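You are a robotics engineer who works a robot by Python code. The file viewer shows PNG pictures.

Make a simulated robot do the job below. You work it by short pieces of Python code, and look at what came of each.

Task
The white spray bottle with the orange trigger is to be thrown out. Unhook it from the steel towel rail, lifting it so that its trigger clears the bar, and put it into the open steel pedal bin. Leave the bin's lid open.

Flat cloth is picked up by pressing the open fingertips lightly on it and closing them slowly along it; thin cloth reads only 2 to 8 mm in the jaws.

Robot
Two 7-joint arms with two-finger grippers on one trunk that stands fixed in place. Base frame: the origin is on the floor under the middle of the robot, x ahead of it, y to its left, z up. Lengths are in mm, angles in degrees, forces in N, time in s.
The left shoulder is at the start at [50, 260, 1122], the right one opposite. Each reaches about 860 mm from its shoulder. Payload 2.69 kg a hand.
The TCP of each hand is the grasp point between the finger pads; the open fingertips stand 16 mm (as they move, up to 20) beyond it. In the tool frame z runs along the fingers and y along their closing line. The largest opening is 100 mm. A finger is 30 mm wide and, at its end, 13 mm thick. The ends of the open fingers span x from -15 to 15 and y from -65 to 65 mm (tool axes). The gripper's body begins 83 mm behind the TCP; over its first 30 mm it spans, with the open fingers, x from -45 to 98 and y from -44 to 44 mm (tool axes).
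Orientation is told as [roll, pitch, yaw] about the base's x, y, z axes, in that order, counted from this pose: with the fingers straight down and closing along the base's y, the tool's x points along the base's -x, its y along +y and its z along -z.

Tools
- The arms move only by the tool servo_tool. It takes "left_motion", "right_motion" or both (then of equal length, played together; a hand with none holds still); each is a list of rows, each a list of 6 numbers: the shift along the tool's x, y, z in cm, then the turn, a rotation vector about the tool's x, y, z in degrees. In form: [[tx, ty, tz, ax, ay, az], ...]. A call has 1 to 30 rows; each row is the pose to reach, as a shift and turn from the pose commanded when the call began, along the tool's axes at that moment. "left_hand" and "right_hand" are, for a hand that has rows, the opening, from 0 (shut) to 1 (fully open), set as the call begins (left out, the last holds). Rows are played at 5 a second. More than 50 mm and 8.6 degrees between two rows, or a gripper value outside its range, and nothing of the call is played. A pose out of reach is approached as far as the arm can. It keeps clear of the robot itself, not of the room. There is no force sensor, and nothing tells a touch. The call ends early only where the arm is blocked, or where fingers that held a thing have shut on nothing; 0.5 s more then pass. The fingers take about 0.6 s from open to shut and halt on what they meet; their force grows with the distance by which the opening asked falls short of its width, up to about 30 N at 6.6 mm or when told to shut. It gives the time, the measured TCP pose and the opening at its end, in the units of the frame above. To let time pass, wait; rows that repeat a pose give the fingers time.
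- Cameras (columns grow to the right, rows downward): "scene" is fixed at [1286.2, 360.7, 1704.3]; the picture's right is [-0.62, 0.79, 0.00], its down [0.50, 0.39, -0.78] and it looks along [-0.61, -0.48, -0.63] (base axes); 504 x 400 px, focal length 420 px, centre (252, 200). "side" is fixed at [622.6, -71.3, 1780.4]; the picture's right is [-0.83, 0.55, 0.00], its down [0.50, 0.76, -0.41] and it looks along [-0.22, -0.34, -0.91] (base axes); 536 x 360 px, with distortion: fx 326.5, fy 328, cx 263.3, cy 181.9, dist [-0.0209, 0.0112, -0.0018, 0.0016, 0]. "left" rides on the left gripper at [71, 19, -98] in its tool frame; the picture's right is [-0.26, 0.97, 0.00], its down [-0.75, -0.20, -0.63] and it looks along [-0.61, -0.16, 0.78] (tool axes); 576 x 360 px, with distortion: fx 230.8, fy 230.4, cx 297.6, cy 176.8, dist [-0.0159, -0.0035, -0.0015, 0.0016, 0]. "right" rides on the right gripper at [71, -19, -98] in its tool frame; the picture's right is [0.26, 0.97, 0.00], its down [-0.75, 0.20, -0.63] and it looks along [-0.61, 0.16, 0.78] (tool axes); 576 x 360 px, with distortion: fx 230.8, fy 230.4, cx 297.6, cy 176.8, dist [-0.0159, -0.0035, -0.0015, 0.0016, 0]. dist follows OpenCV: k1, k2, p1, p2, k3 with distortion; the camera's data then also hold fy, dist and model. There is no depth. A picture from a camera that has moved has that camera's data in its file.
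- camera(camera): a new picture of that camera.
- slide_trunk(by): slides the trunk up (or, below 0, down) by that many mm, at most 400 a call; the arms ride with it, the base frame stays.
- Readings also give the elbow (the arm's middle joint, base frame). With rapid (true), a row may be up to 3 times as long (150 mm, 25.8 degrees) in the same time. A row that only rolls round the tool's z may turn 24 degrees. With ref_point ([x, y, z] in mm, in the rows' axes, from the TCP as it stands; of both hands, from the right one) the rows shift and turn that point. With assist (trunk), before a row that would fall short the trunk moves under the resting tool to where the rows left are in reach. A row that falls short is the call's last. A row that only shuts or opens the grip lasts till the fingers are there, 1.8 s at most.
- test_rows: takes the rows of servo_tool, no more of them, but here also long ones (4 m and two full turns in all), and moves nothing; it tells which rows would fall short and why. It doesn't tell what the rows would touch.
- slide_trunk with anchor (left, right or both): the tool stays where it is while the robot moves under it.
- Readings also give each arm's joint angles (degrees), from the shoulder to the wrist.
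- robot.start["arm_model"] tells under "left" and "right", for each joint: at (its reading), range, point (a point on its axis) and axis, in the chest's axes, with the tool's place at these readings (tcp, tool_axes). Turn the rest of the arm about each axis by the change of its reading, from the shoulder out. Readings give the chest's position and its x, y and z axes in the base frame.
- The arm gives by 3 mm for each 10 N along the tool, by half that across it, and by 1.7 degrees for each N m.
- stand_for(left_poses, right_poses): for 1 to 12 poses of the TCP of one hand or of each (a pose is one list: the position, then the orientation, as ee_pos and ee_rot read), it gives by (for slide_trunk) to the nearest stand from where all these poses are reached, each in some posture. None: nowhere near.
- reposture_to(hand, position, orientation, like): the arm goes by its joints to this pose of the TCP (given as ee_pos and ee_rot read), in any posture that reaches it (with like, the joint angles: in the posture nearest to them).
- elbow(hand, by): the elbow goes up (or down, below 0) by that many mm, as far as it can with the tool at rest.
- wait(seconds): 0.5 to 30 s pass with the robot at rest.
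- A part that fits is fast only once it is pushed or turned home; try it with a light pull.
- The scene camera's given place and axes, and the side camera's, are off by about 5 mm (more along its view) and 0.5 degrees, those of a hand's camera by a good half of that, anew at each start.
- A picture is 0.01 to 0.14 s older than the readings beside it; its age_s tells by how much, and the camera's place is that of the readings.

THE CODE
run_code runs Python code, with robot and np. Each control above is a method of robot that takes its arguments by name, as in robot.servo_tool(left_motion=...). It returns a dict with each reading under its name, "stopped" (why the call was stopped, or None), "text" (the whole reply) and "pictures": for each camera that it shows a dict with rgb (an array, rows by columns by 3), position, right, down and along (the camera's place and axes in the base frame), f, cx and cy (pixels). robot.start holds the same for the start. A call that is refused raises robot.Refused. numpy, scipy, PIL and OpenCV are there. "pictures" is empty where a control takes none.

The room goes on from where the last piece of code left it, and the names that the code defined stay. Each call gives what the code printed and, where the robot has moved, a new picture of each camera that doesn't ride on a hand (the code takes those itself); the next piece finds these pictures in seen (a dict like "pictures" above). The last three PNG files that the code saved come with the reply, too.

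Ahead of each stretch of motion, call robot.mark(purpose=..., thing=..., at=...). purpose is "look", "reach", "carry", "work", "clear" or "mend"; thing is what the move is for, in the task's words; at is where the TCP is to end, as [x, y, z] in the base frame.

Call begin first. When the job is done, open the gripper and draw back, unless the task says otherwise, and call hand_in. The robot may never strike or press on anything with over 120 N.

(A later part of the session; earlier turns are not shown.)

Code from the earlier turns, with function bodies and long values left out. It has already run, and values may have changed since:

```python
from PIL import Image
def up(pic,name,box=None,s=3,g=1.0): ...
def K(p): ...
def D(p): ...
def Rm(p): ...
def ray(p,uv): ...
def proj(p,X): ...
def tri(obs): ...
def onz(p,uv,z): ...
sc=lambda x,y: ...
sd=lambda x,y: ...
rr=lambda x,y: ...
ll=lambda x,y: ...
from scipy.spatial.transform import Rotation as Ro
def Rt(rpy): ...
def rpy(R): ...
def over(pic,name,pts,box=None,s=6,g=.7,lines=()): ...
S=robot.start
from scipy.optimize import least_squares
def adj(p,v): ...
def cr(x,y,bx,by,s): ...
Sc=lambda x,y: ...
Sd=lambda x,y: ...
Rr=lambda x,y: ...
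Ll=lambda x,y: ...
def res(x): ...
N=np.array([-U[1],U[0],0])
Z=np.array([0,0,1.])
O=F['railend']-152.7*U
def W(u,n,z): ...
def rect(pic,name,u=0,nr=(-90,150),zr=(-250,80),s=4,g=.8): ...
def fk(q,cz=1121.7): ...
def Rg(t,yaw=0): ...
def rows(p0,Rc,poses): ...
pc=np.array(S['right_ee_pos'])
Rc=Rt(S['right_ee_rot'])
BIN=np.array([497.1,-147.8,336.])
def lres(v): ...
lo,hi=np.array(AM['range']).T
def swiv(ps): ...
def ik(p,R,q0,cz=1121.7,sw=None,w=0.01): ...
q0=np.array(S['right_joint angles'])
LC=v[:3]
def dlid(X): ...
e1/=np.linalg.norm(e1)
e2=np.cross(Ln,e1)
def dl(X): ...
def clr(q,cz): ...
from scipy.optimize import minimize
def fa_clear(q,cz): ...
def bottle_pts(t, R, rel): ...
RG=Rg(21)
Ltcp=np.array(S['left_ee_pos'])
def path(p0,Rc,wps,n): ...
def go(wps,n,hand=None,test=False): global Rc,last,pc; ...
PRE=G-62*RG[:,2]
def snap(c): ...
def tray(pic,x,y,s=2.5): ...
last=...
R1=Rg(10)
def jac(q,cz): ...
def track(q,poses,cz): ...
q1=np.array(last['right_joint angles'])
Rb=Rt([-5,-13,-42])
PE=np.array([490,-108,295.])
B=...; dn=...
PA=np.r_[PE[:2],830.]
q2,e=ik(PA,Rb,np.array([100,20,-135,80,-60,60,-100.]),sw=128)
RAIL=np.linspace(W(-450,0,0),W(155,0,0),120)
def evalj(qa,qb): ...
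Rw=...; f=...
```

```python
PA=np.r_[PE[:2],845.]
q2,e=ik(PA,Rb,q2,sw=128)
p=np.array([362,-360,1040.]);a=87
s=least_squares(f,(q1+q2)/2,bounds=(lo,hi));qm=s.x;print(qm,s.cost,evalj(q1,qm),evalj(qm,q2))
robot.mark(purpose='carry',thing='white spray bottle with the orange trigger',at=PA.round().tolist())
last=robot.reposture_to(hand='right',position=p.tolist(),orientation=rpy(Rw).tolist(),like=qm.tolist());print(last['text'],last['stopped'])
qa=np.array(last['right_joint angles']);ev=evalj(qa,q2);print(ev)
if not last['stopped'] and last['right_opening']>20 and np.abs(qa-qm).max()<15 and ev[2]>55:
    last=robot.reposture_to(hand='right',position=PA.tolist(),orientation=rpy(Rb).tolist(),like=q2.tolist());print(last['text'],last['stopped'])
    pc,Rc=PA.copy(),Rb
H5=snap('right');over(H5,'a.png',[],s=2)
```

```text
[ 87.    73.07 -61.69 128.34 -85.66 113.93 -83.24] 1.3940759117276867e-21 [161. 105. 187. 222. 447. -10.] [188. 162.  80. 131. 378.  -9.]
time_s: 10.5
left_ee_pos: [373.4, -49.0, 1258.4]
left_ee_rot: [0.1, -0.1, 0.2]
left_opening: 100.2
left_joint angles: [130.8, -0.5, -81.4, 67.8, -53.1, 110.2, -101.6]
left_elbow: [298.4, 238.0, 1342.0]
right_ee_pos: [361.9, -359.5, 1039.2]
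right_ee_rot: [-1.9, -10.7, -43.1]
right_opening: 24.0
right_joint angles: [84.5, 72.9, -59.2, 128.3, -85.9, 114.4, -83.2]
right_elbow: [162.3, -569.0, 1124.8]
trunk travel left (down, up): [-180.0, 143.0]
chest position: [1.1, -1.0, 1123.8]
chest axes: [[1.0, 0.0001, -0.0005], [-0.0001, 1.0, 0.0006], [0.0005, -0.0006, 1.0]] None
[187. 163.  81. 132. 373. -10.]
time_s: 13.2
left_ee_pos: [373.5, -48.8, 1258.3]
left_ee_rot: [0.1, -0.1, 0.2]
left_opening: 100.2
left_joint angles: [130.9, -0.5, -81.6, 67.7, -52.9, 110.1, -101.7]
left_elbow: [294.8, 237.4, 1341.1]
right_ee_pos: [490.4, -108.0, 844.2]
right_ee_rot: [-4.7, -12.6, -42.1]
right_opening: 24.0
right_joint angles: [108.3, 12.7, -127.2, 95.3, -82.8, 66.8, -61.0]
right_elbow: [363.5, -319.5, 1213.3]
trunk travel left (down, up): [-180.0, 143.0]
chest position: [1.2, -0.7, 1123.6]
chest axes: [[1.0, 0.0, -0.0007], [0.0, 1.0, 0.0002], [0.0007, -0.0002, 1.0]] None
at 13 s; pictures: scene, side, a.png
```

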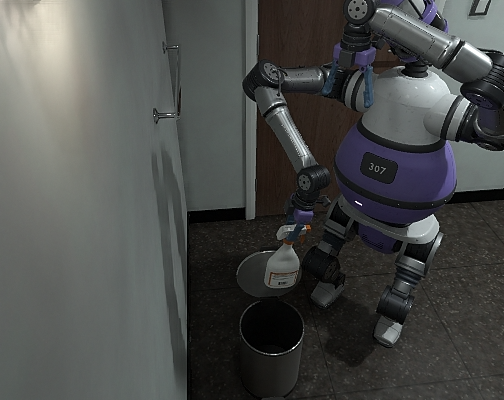

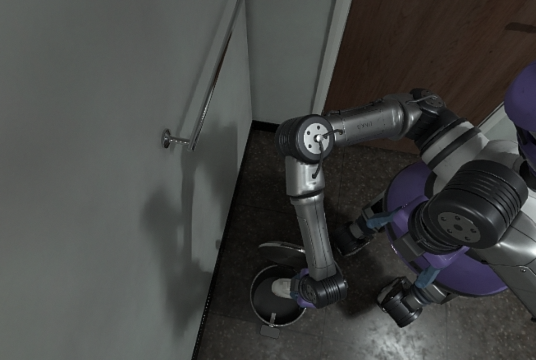

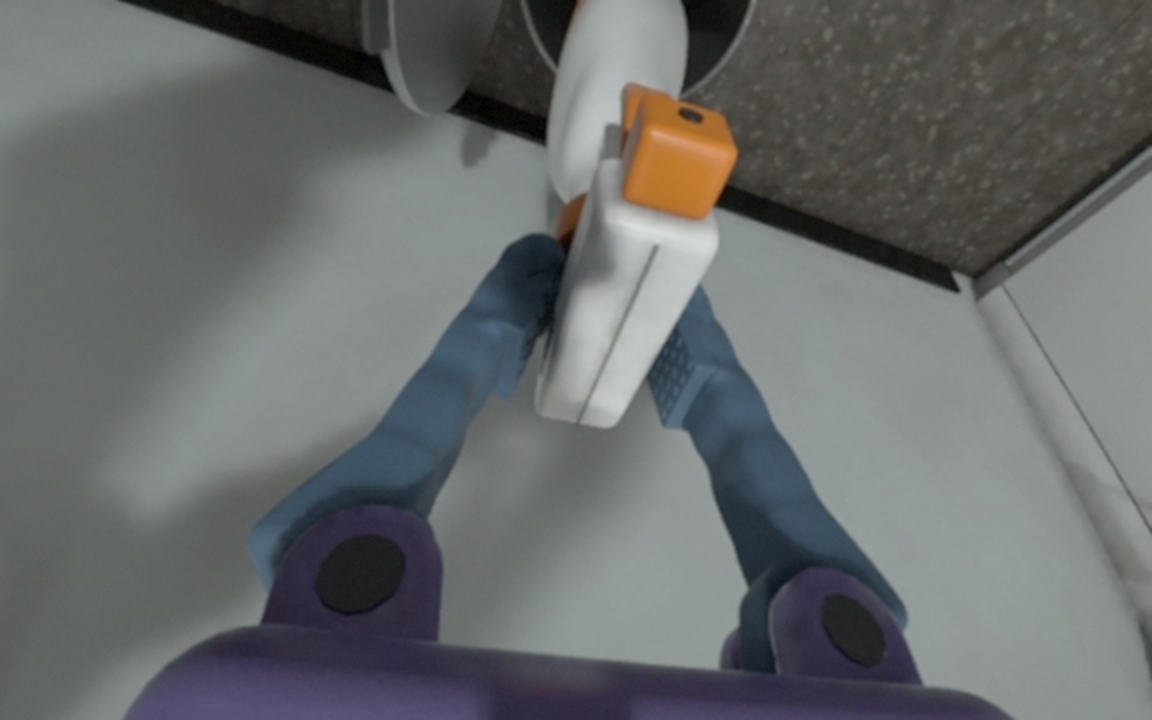

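```python
robot.mark(purpose='carry',thing='white spray bottle with the orange trigger',at=(PA-180*Z).round().tolist())
last=robot.slide_trunk(by=-180);print(last['text'],last['stopped'])
pc=np.array(last['right_ee_pos']);Rc=Rt(last['right_ee_rot']);cz=last['chest position'][2]
qa=np.array(last['right_joint angles']);print(fk(qa,cz)[0])
for z in (400,340,320,305,295,285,275):
    print(z,robot.test_rows(right_motion=rows(pc,Rc,path(pc,Rc,[(np.r_[PE[:2],z],Rb)],16)))['text'])
th=np.linspace(0,2*np.pi,60);RIM=BIN+120*np.c_[np.cos(th),np.sin(th),0*th];LID=LC+124*(np.outer(np.cos(th),e1)+np.outer(np.sin(th),e2))
def views():
    B,dn=bottle_pts(np.array(last['right_ee_pos']),Rt(last['right_ee_rot']),9)
    over(snap('scene'),'a.png',[],box=(200,130,400,400),s=4.5,g=.6,lines=[RIM,LID])
    over(snap('side'),'b.png',[],box=(220,150,400,350),s=6,g=.6,lines=[RIM,LID])
    over(snap('right'),'c1.png',[],s=2,g=.6,lines=[RIM]);over(snap('left'),'c2.png',[],s=2,g=.6,lines=[RIM,LID])
    Image.fromarray(np.vstack([np.array(Image.open('c1.png')),np.array(Image.open('c2.png'))])).save('c.png')
    import os;os.remove('c1.png');os.remove('c2.png')
views()
```

```text
time_s: 15.9
left_ee_pos: [373.3, -49.7, 1078.7]
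left_ee_rot: [0.1, -0.1, 0.2]
left_opening: 100.2
left_joint angles: [130.5, -0.7, -80.7, 67.6, -53.5, 110.7, -101.4]
left_elbow: [296.3, 237.2, 1159.1]
right_ee_pos: [489.6, -108.1, 666.8]
right_ee_rot: [-5.0, -13.1, -41.9]
right_opening: 24.0
right_joint angles: [108.3, 12.5, -127.1, 95.1, -82.7, 67.4, -61.1]
right_elbow: [362.0, -317.1, 1033.6]
trunk travel left (down, up): [0.0, 323.0]
chest position: [-0.5, 0.0, 942.8]
chest axes: [[1.0, 0.0, -0.0007], [0.0, 1.0, 0.0002], [0.0007, -0.0002, 1.0]] None
[ 490.3  -108.82  665.74]
400 every row is in reach
340 every row is in reach
320 every row is in reach
305 every row is in reach
295 every row is in reach
285 every row is in reach
275 right hand would fall short: row 16 (row 16: the arm is stretched; short by 12.0 mm and 0.0 degrees; no clear posture reaches the last pose from here; with assist the robot looks for a place from which the rows are in reach)
at 16 s; pictures: scene, side, a.png, b.png, c.png
```

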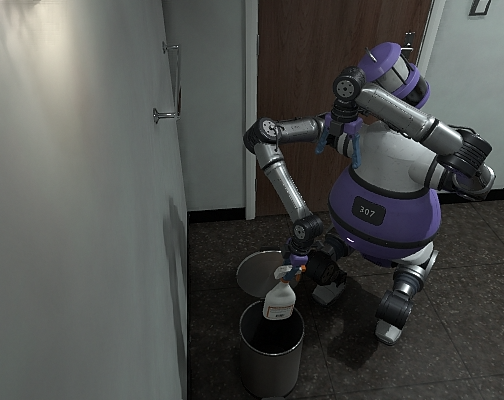

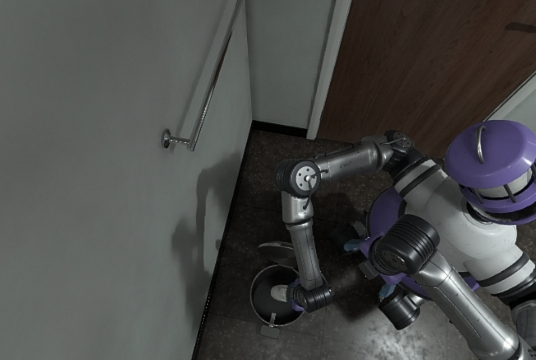

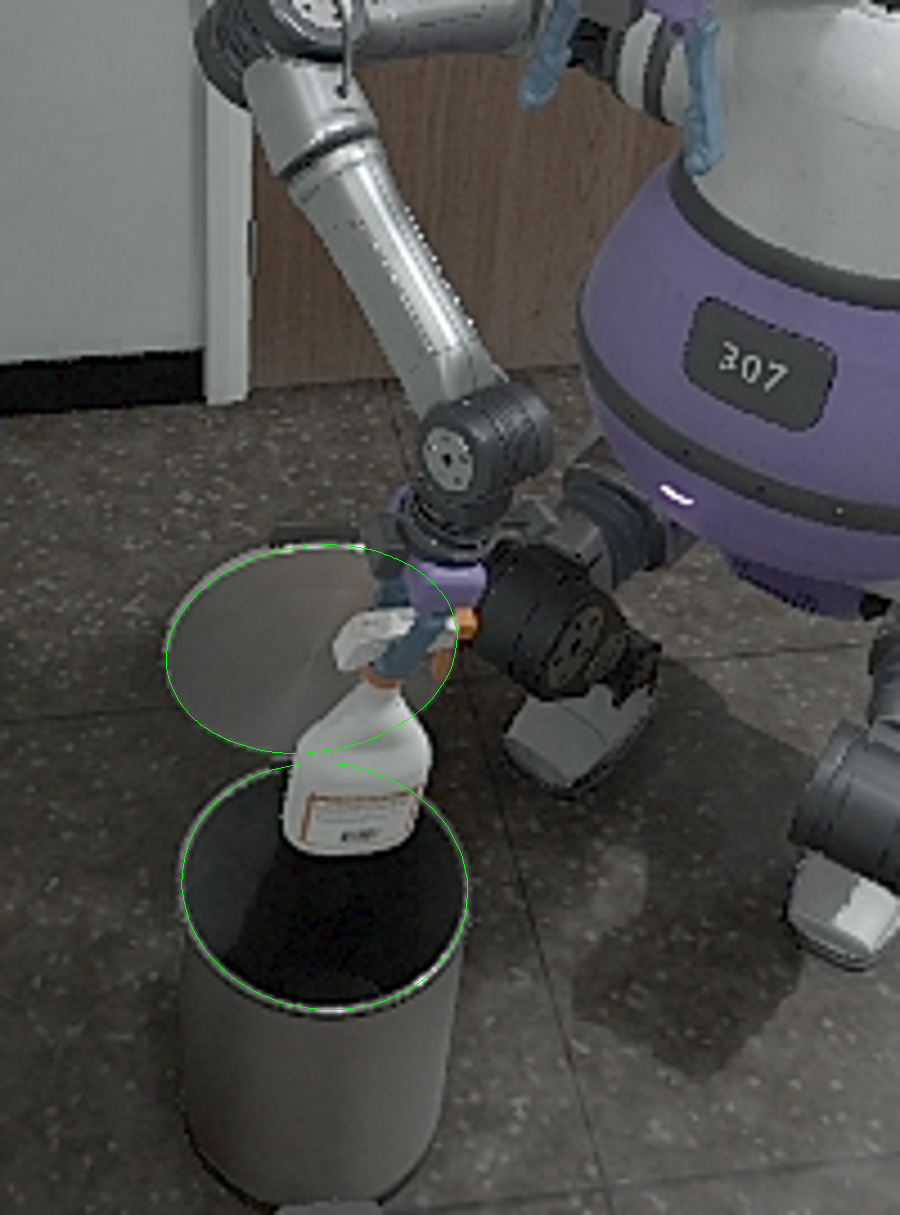

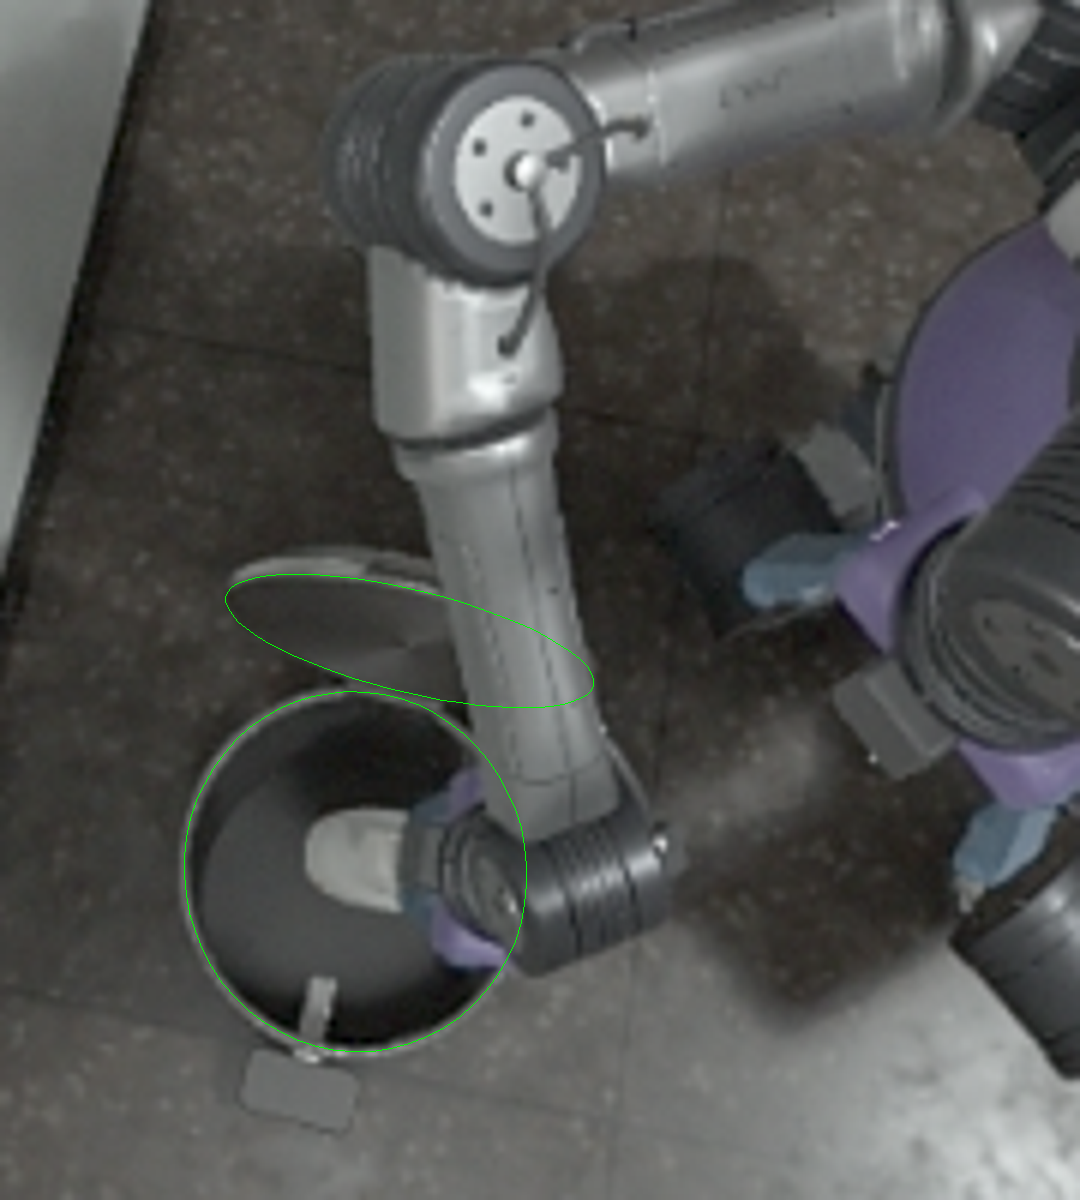

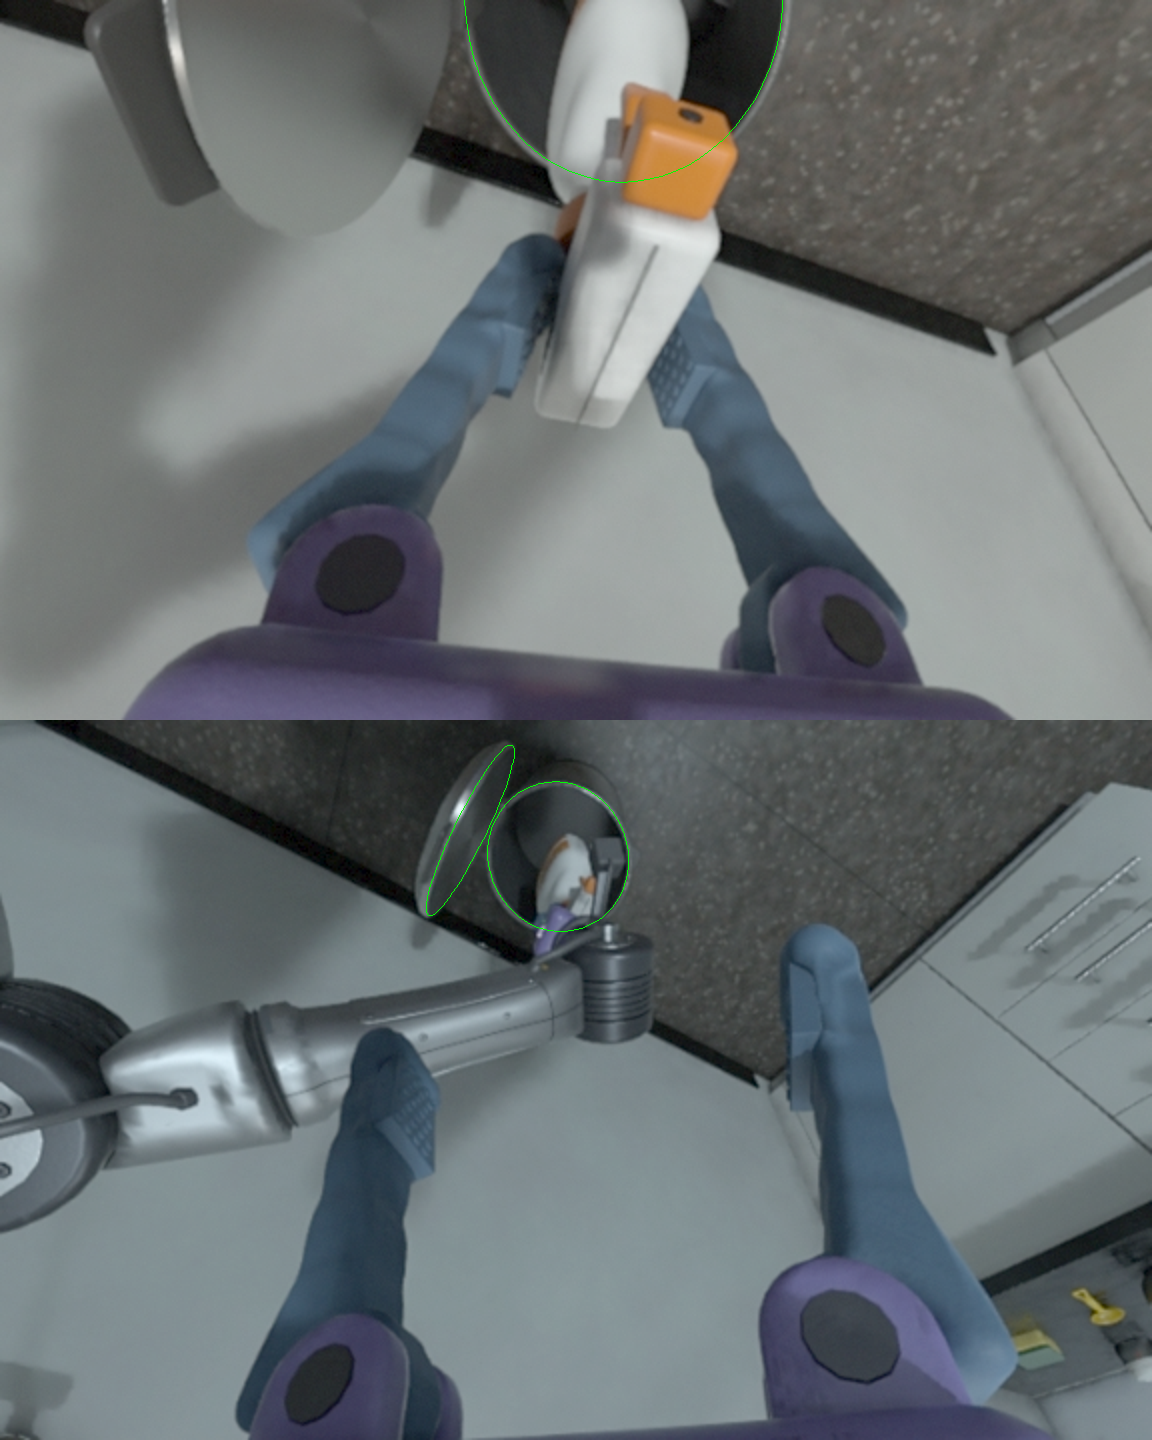

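```python
def gap(q,cz):
    t,R,ps=fk(q,cz);a=(ps[4]-ps[5])/np.linalg.norm(ps[4]-ps[5]);s=np.linspace(0,320,65)
    rad=np.interp(s,[0,40,60,170,200,320],[62,50,38,42,58,66]);g=dl(ps[5]+np.outer(s,a))-rad
    return g.min().round(),s[g.argmin()]
for z in (385,300,290):
  for sw in (95,110,120,130):
    q,e=ik(np.r_[PE[:2],z],Rb,qa,cz=942,sw=sw);print(z,sw,q.round(),round(e,1),gap(q,942))
robot.mark(purpose='carry',thing='white spray bottle with the orange trigger',at=PE.round().tolist())
r=go([(np.r_[PE[:2],390],Rb)],11)
qa=np.array(last['right_joint angles']);cz=last['chest position'][2];print(swiv(fk(qa,cz)[2]),gap(qa,cz),fk(qa,cz)[0])
views()
```

```text
385 95 [  60.    8. -110.   60. -120.   64.  -69.] 0.0 (np.float64(32.0), np.float64(200.0))
385 110 [  66.    5. -124.   60. -109.   58.  -65.] 0.0 (np.float64(57.0), np.float64(200.0))
385 120 [  70.    2. -133.   60. -101.   53.  -63.] 0.0 (np.float64(73.0), np.float64(200.0))
385 130 [  73.   -2. -141.   60.  -93.   48.  -63.] 0.0 (np.float64(88.0), np.float64(200.0))
300 95 [  49.   -5. -112.   29. -116.   52.  -81.] 0.0 (np.float64(-3.0), np.float64(215.0))
300 110 [  52.   -7. -126.   29. -102.   49.  -80.] 0.0 (np.float64(9.0), np.float64(215.0))
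300 120 [  54.   -8. -136.   29.  -93.   46.  -79.] 0.0 (np.float64(17.0), np.float64(210.0))
300 130 [  55.  -10. -145.   29.  -83.   44.  -79.] 0.0 (np.float64(27.0), np.float64(210.0))
290 95 [  47.   -8. -112.   21. -113.   50.  -86.] 0.0 (np.float64(5.0), np.float64(200.0))
290 110 [  49.  -10. -127.   21.  -99.   48.  -85.] 0.0 (np.float64(12.0), np.float64(220.0))
290 120 [  50.  -11. -136.   21.  -89.   46.  -84.] 0.0 (np.float64(18.0), np.float64(215.0))
290 130 [  52.  -12. -146.   21.  -79.   44.  -85.] 0.0 (np.float64(24.0), np.float64(215.0))
TEST every row is in reach
time_s: 18.6
left_ee_pos: [373.5, -49.9, 1078.3]
left_ee_rot: [0.1, -0.1, 0.2]
left_opening: 100.2
left_joint angles: [130.4, -0.6, -80.8, 67.7, -53.6, 110.6, -101.3]
left_elbow: [296.3, 237.2, 1159.1]
right_ee_pos: [490.5, -109.3, 386.3]
right_ee_rot: [-5.0, -13.1, -41.9]
right_opening: 24.0
right_joint angles: [66.8, 4.6, -124.6, 60.0, -108.2, 57.3, -64.8]
right_elbow: [351.2, -272.0, 800.4]
right joints allow a turn about the tool's z of: [260.0, -110.0]
trunk travel left (down, up): [0.0, 323.0]
chest position: [-0.5, 0.0, 943.3]
chest axes: [[1.0, 0.0, -0.0007], [0.0, 1.0, 0.0002], [0.0007, -0.0002, 1.0]] None
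111.00716869816422 (np.float64(60.0), np.float64(200.0)) [ 490.15 -109.45  387.71]
at 19 s; pictures: scene, side, a.png, b.png, c.png
```

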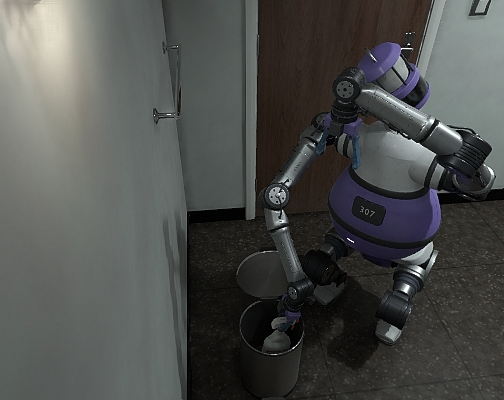

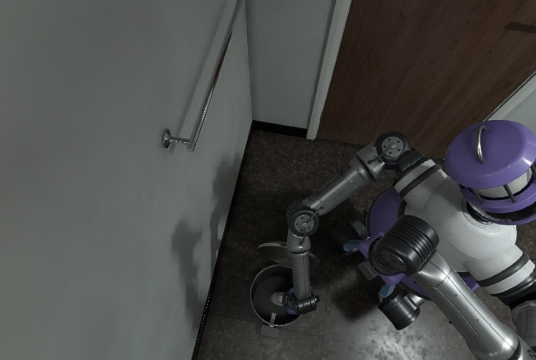

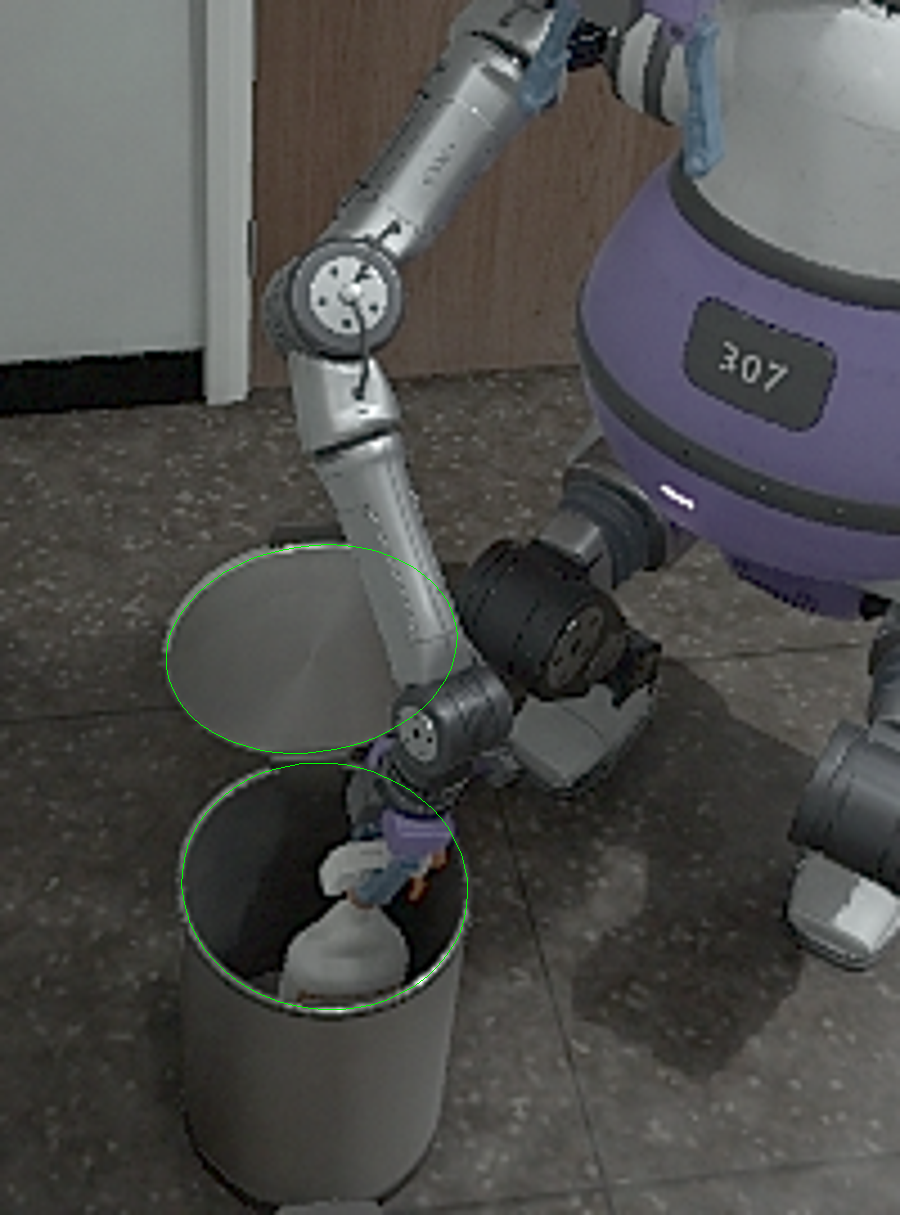

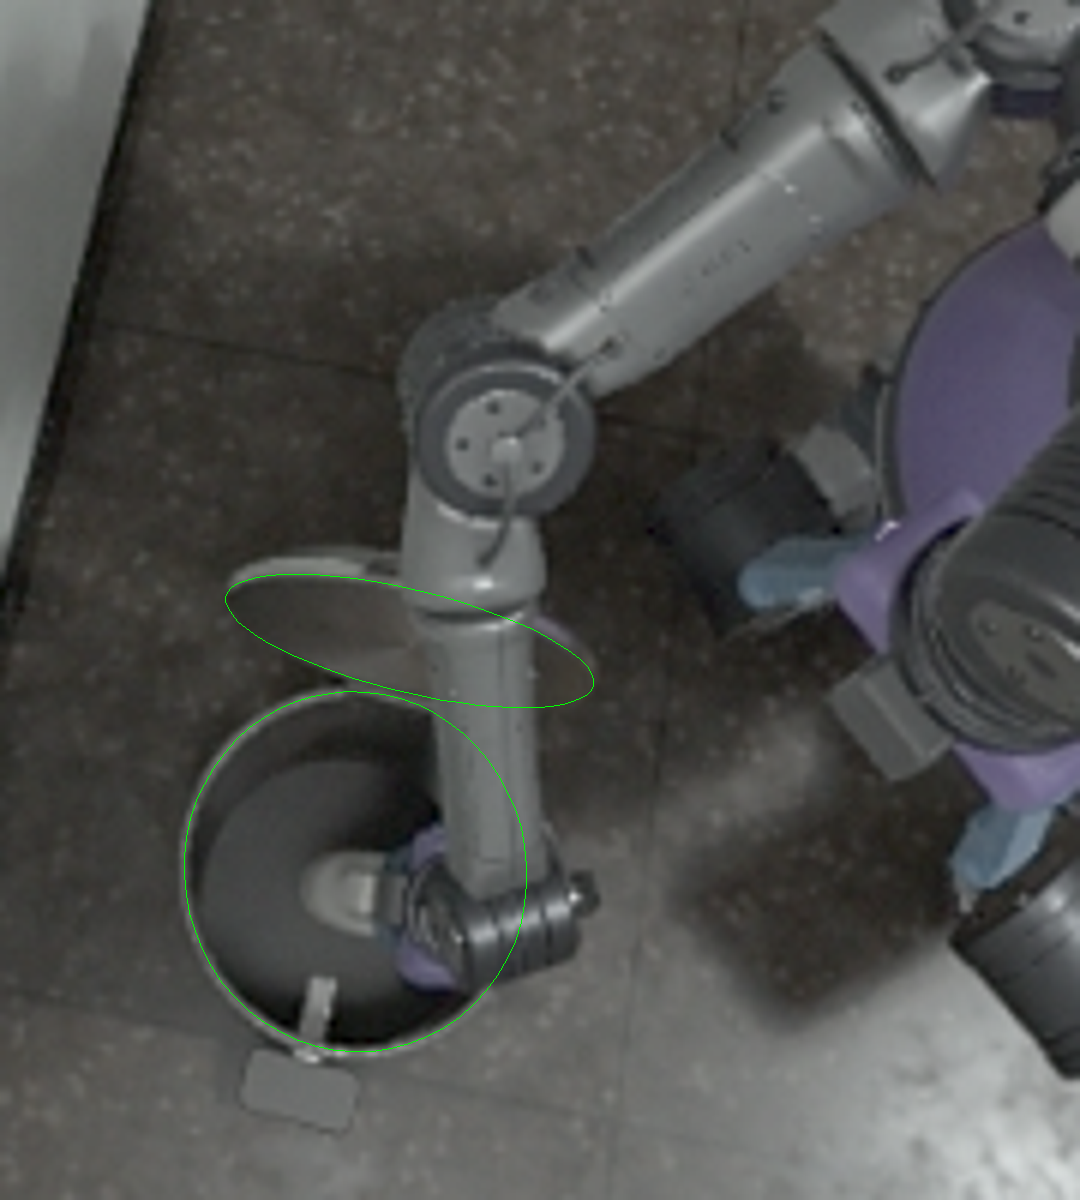

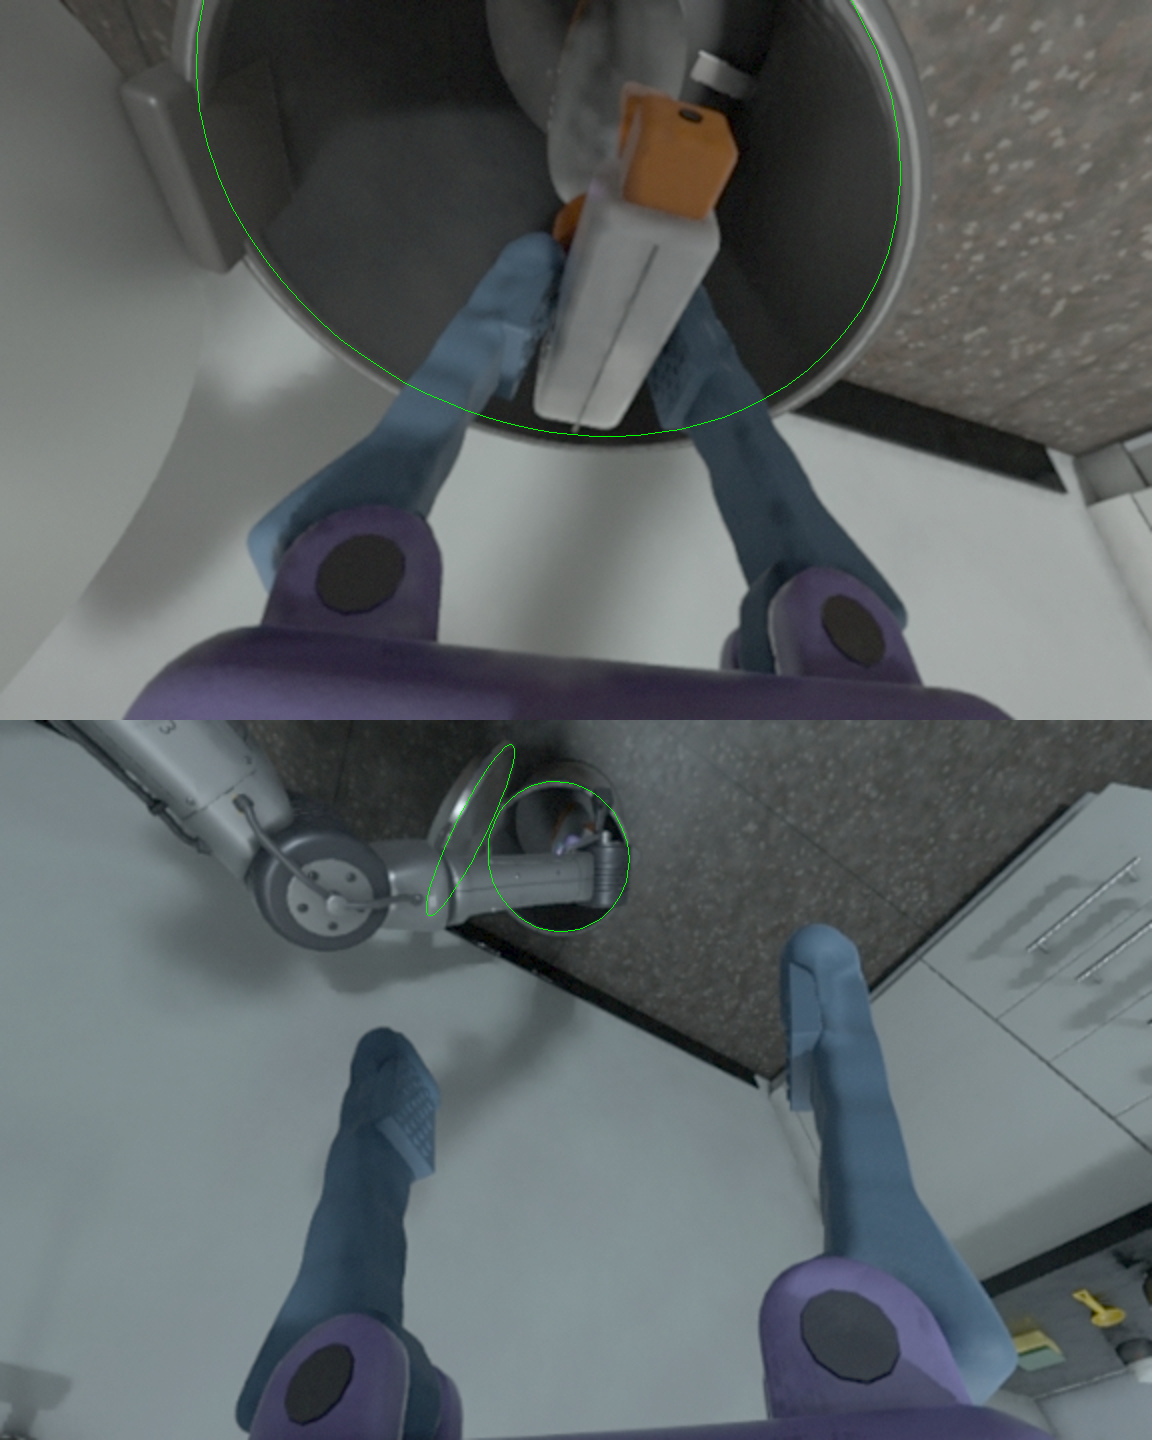

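```python
H6=snap('right')
rp=[(183,40),(187,5),(250,265),(300,333),(380,388),(500,435),(600,447),(670,444),(800,398),(870,322),(910,240),(921,170),(908,80),(872,10)]
def rr_(v): return [np.linalg.norm(onz(H6,cr(*u,0,0,2),v[2])[:2]-v[:2])-120 for u in rp]
s=least_squares(rr_,BIN);print(s.x,s.fun);BIN2=s.x
for tl in (8,12):
 for z in (295,305,320):
    def cons(q):
        t,R,ps=fk(q,cz);B,dn=bottle_pts(t,R,9)
        fg=np.array([t+R@[x,y,zz] for x in(-15,15) for y in (-46,46) for zz in (16,-50)])
        return np.r_[z-t[2],102-np.linalg.norm(np.vstack([B,fg])[:,:2]-BIN2[:2],axis=1),500*(-dn[2]-np.cos(np.radians(tl))),(t+R@[98,-20,-83])[2]-354,q[3]-22,q[2]+122,15-abs(rpy(R)[2]+42)]
    s=minimize(lambda q:-fa_clear(q,cz),[52,-7,-122,29,-102,49,-80.],constraints={'type':'ineq','fun':cons},bounds=list(zip(lo+5,hi-5)),method='SLSQP',options={'maxiter':300})
    t,R,ps=fk(s.x,cz);print(tl,z,s.success,s.x.round(0),gap(s.x,cz),t.round(),rpy(R).round(),round(swiv(ps)),bottle_pts(t,R,9)[0][12:24].mean(0),robot.test_rows(right_motion=rows(pc,Rc,path(pc,Rc,[(t,R)],8)))['text'])
```

```text
[ 496.4  -146.74  345.4 ] [-2.34 -1.87 -2.26  4.68  2.96 -0.29 -3.35 -1.57  1.   -1.05  0.45  1.24
  1.42  0.44]
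8 295 True [  49.  -10. -122.   22. -106.   50.  -88.] (np.float64(15.0), np.float64(220.0)) [ 489. -101.  295.] [ -7. -14. -36.] 104 [ 489.34 -136.91   40.5 ] every row is in reach
8 305 True [  50.  -10. -122.   22. -107.   51.  -76.] (np.float64(21.0), np.float64(220.0)) [ 498. -100.  305.] [ -4. -16. -47.] 105 [ 505.55 -135.31   50.5 ] every row is in reach
8 320 True [  52.  -10. -122.   22. -103.   54.  -72.] (np.float64(29.0), np.float64(220.0)) [ 505. -101.  320.] [ -4. -16. -55.] 106 [ 506.09 -136.73   65.5 ] every row is in reach
12 295 True [  48.  -10. -122.   22. -109.   52.  -92.] (np.float64(17.0), np.float64(200.0)) [ 481. -105.  295.] [-11. -14. -29.] 103 [ 476.42 -158.15   43.62] every row is in reach
12 305 True [  49.  -11. -122.   22. -111.   54.  -77.] (np.float64(25.0), np.float64(200.0)) [ 490. -103.  305.] [ -8. -18. -43.] 103 [ 497.48 -155.45   53.62] every row is in reach
12 320 True [  51.  -11. -122.   22. -109.   57.  -68.] (np.float64(33.0), np.float64(225.0)) [ 499. -102.  320.] [ -6. -20. -54.] 104 [ 507.03 -154.61   68.62] every row is in reach
at 19 s; pictures: scene, side
```

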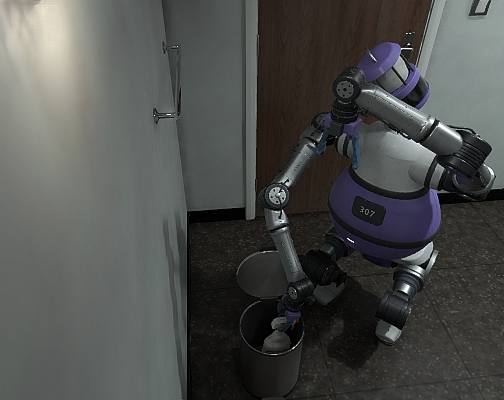

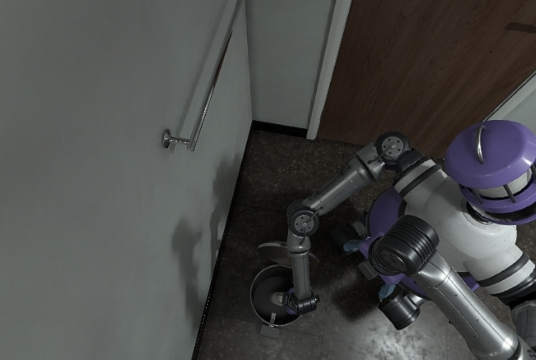

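```python
PE=np.array([495,-100,306.]);RE=Rt([-6,-14.5,-44])
wps=[(np.array([495,-101,355.]),RE),(PE,RE)]
gs=[]
for (p_,R_),q in zip(path(pc,Rc,wps,8),track(qa,path(pc,Rc,wps,8),cz)):
    B,dn=bottle_pts(p_,R_,9);gs.append(gap(q,cz)[0]);print(p_.round(),q.round(),gap(q,cz),np.linalg.norm(B[:,:2]-BIN2[:2],axis=1).max().round(),(p_+R_@[98,-30,-83])[2].round())
if min(gs)>=18:
    robot.mark(purpose='carry',thing='white spray bottle with the orange trigger',at=PE.round().tolist())
    r=go(wps,8)
    qa=np.array(last['right_joint angles']);cz=last['chest position'][2];print(swiv(fk(qa,cz)[2]),gap(qa,cz))
    views()
```

```text
[ 491. -106.  385.] [  66.    4. -125.   58. -108.   58.  -65.] (np.float64(59.0), np.float64(200.0)) 99.0 445.0
[ 493. -104.  376.] [  65.    2. -125.   55. -108.   58.  -65.] (np.float64(53.0), np.float64(200.0)) 100.0 436.0
[ 495. -102.  365.] [  63.   -0. -125.   50. -107.   57.  -67.] (np.float64(45.0), np.float64(200.0)) 101.0 423.0
[ 495. -101.  351.] [  60.   -2. -124.   45. -107.   56.  -68.] (np.float64(37.0), np.float64(200.0)) 102.0 410.0
[ 495. -100.  337.] [  58.   -4. -124.   40. -106.   55.  -71.] (np.float64(29.0), np.float64(205.0)) 102.0 396.0
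[ 495. -100.  324.] [  55.   -6. -124.   34. -106.   54.  -74.] (np.float64(23.0), np.float64(210.0)) 103.0 382.0
[ 495. -100.  313.] [  52.   -8. -123.   27. -105.   53.  -78.] (np.float64(21.0), np.float64(220.0)) 103.0 371.0
[ 495. -100.  306.] [  50.  -10. -123.   22. -104.   52.  -81.] (np.float64(22.0), np.float64(220.0)) 103.0 364.0
TEST every row is in reach
time_s: 21.2
left_ee_pos: [372.8, -49.5, 1079.7]
left_ee_rot: [0.1, -0.1, 0.2]
left_opening: 100.2
left_joint angles: [130.4, -0.6, -80.8, 67.7, -53.6, 110.6, -101.3]
left_elbow: [296.3, 237.2, 1159.1]
right_ee_pos: [493.3, -99.0, 305.6]
right_ee_rot: [-6.0, -14.3, -44.0]
right_opening: 24.0
right_joint angles: [50.7, -9.2, -122.9, 24.2, -104.6, 51.9, -79.5]
right_elbow: [292.2, -188.8, 731.2]
right joints allow a turn about the tool's z of: [250.0, -90.0]
trunk travel left (down, up): [0.0, 323.0]
chest position: [-0.5, 0.0, 943.3]
chest axes: [[1.0, 0.0, -0.0006], [0.0, 1.0, 0.0001], [0.0006, -0.0001, 1.0]] None
105.81724936225103 (np.float64(20.0), np.float64(220.0))
at 21 s; pictures: scene, side, a.png, b.png, c.png
```

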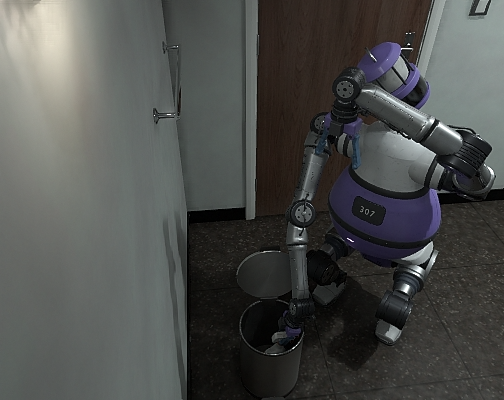

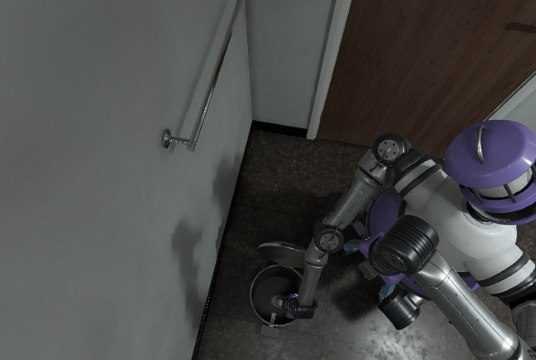

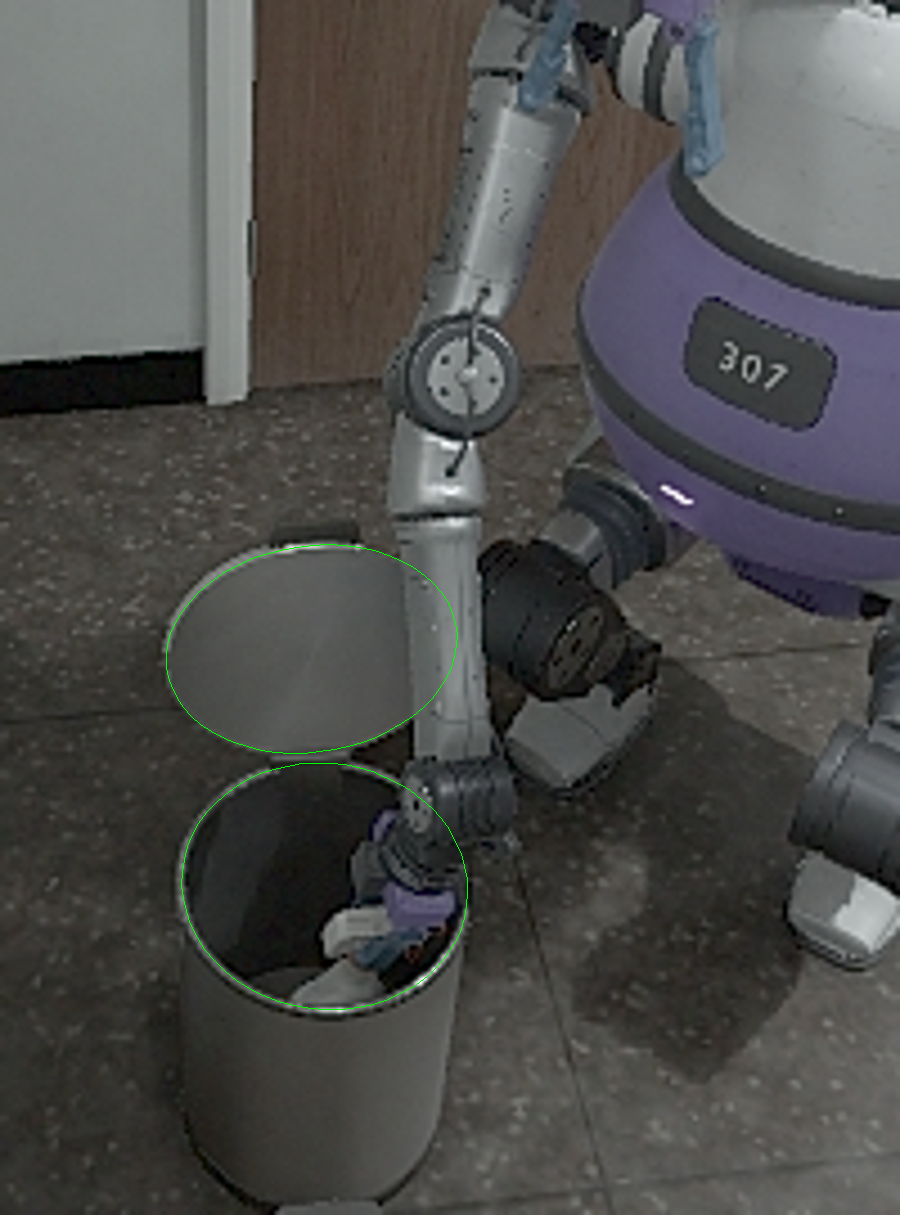

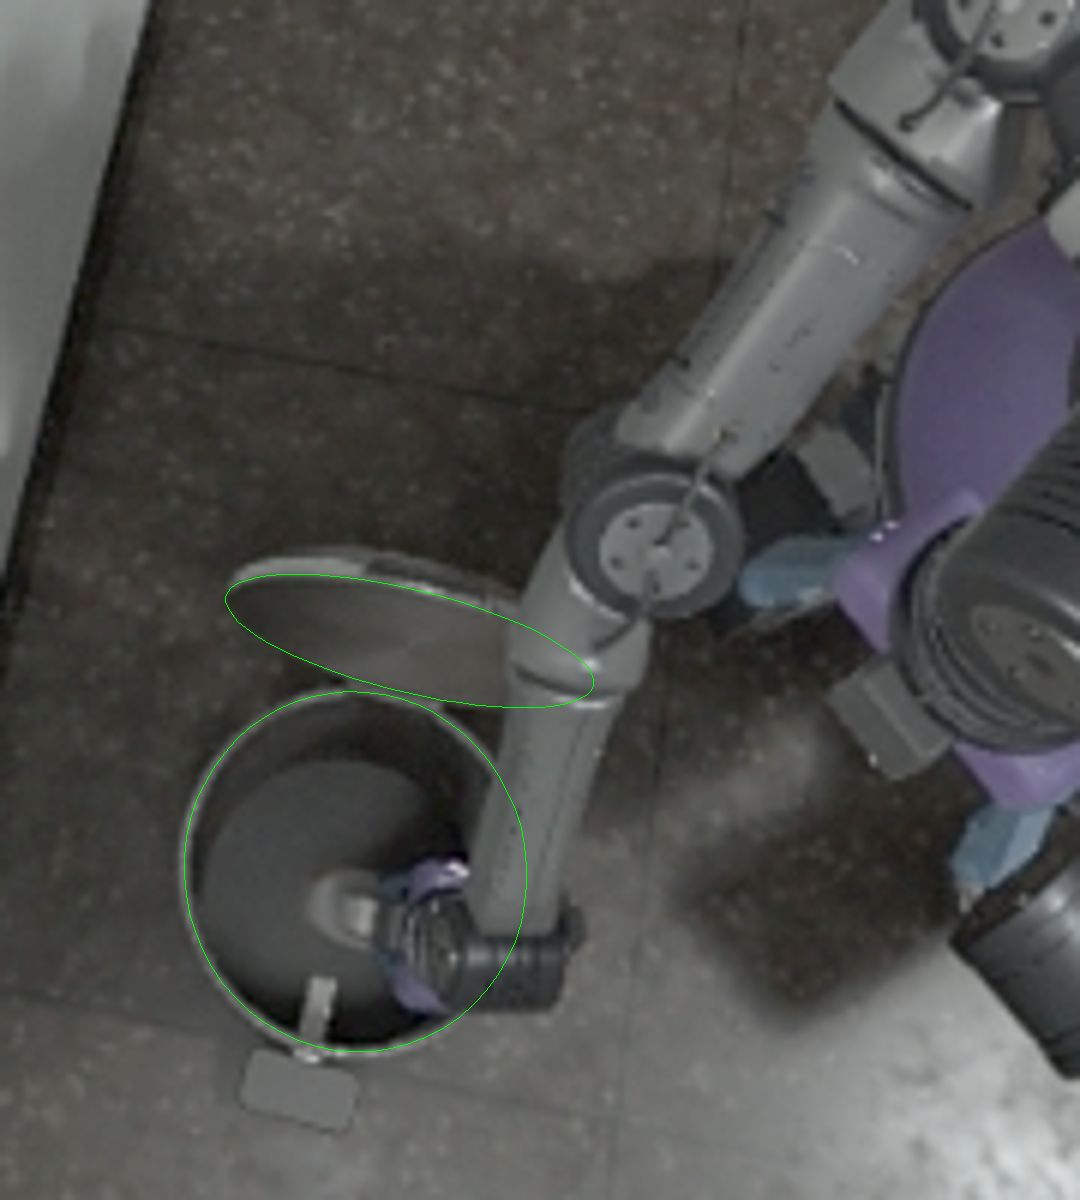

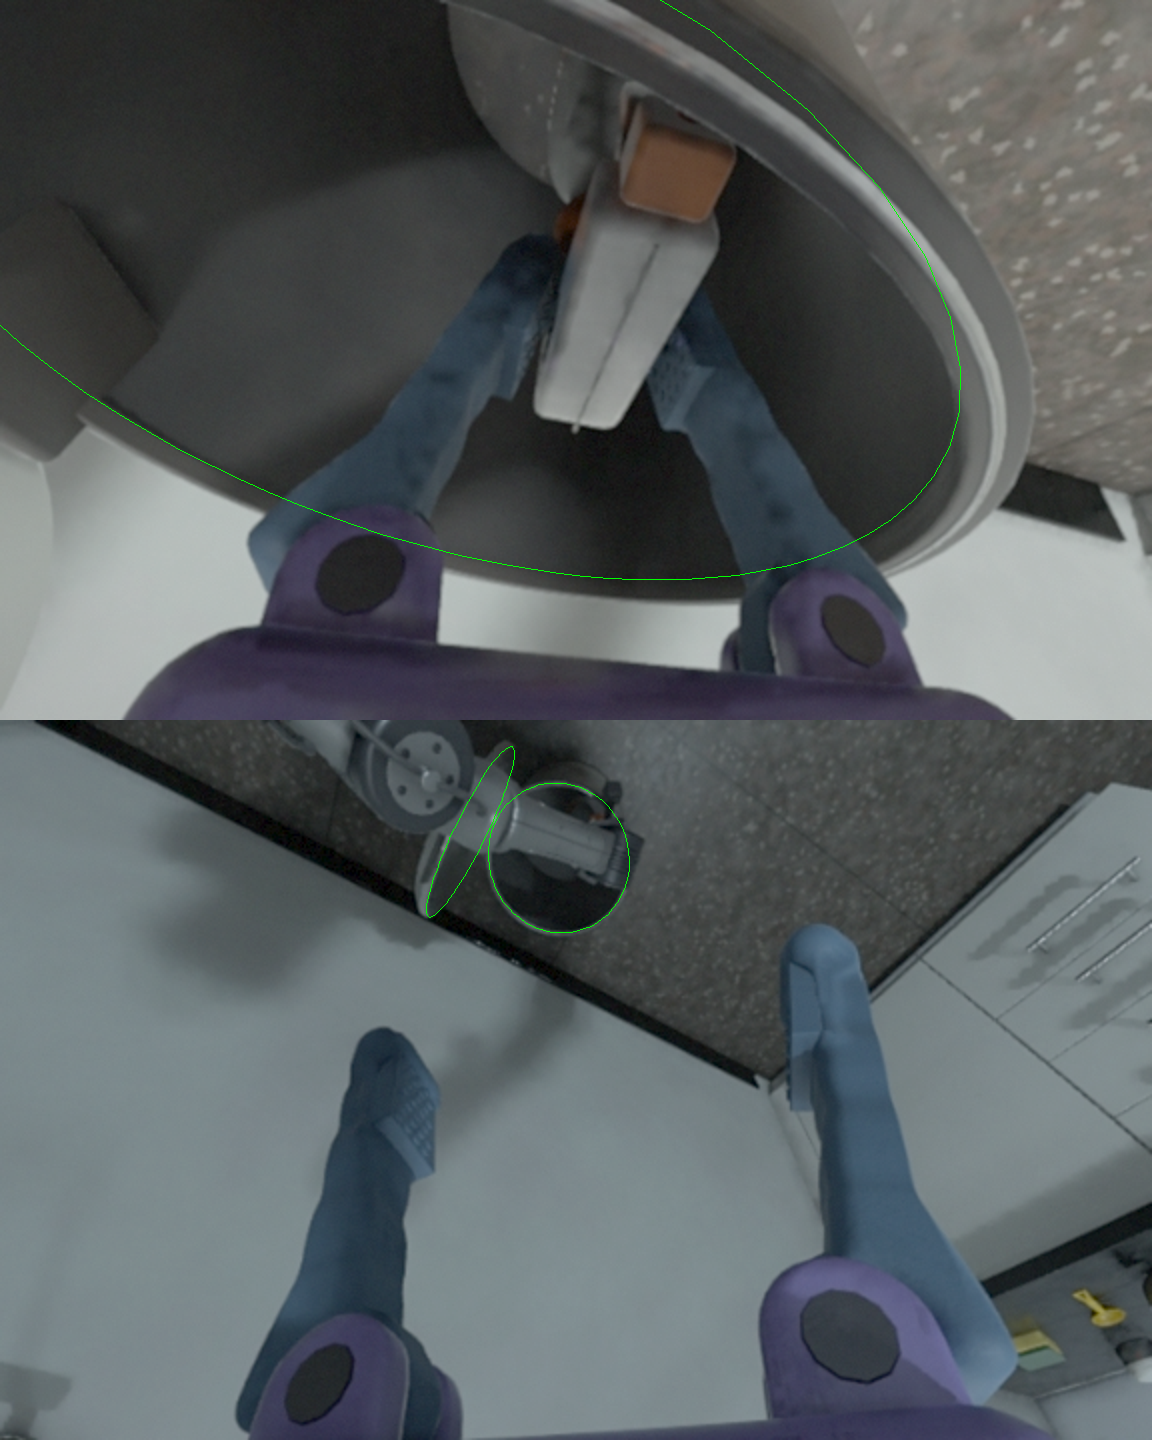

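```python
robot.mark(purpose='clear',thing='white spray bottle with the orange trigger',at=(PE+180*Z).round().tolist())
last=robot.servo_tool(right_motion=[[0]*6],right_hand=0.52);print(last['right_opening'],last['right_ee_pos'],last['stopped'])
last=robot.slide_trunk(by=180);print(last['text'],last['stopped'])
pc=np.array(last['right_ee_pos']);Rc=Rt(last['right_ee_rot'])
views()
```

```text
52.4 [494.3, -99.9, 305.3] None
time_s: 25.3
left_ee_pos: [374.6, -49.2, 1257.5]
left_ee_rot: [0.1, -0.1, 0.2]
left_opening: 100.2
left_joint angles: [130.6, -0.6, -81.1, 67.6, -53.3, 110.4, -101.5]
left_elbow: [298.2, 236.3, 1340.7]
right_ee_pos: [494.3, -100.2, 484.3]
right_ee_rot: [-5.9, -14.3, -44.0]
right_opening: 52.0
right_joint angles: [50.9, -9.4, -124.0, 24.0, -103.3, 51.6, -79.5]
right_elbow: [293.5, -189.0, 908.3]
trunk travel left (down, up): [-180.0, 143.0]
chest position: [-0.1, 0.0, 1122.4]
chest axes: [[1.0, 0.0, -0.0002], [0.0, 1.0, 0.0], [0.0002, 0.0, 1.0]] None
at 25 s; pictures: scene, side, a.png, b.png, c.png
```

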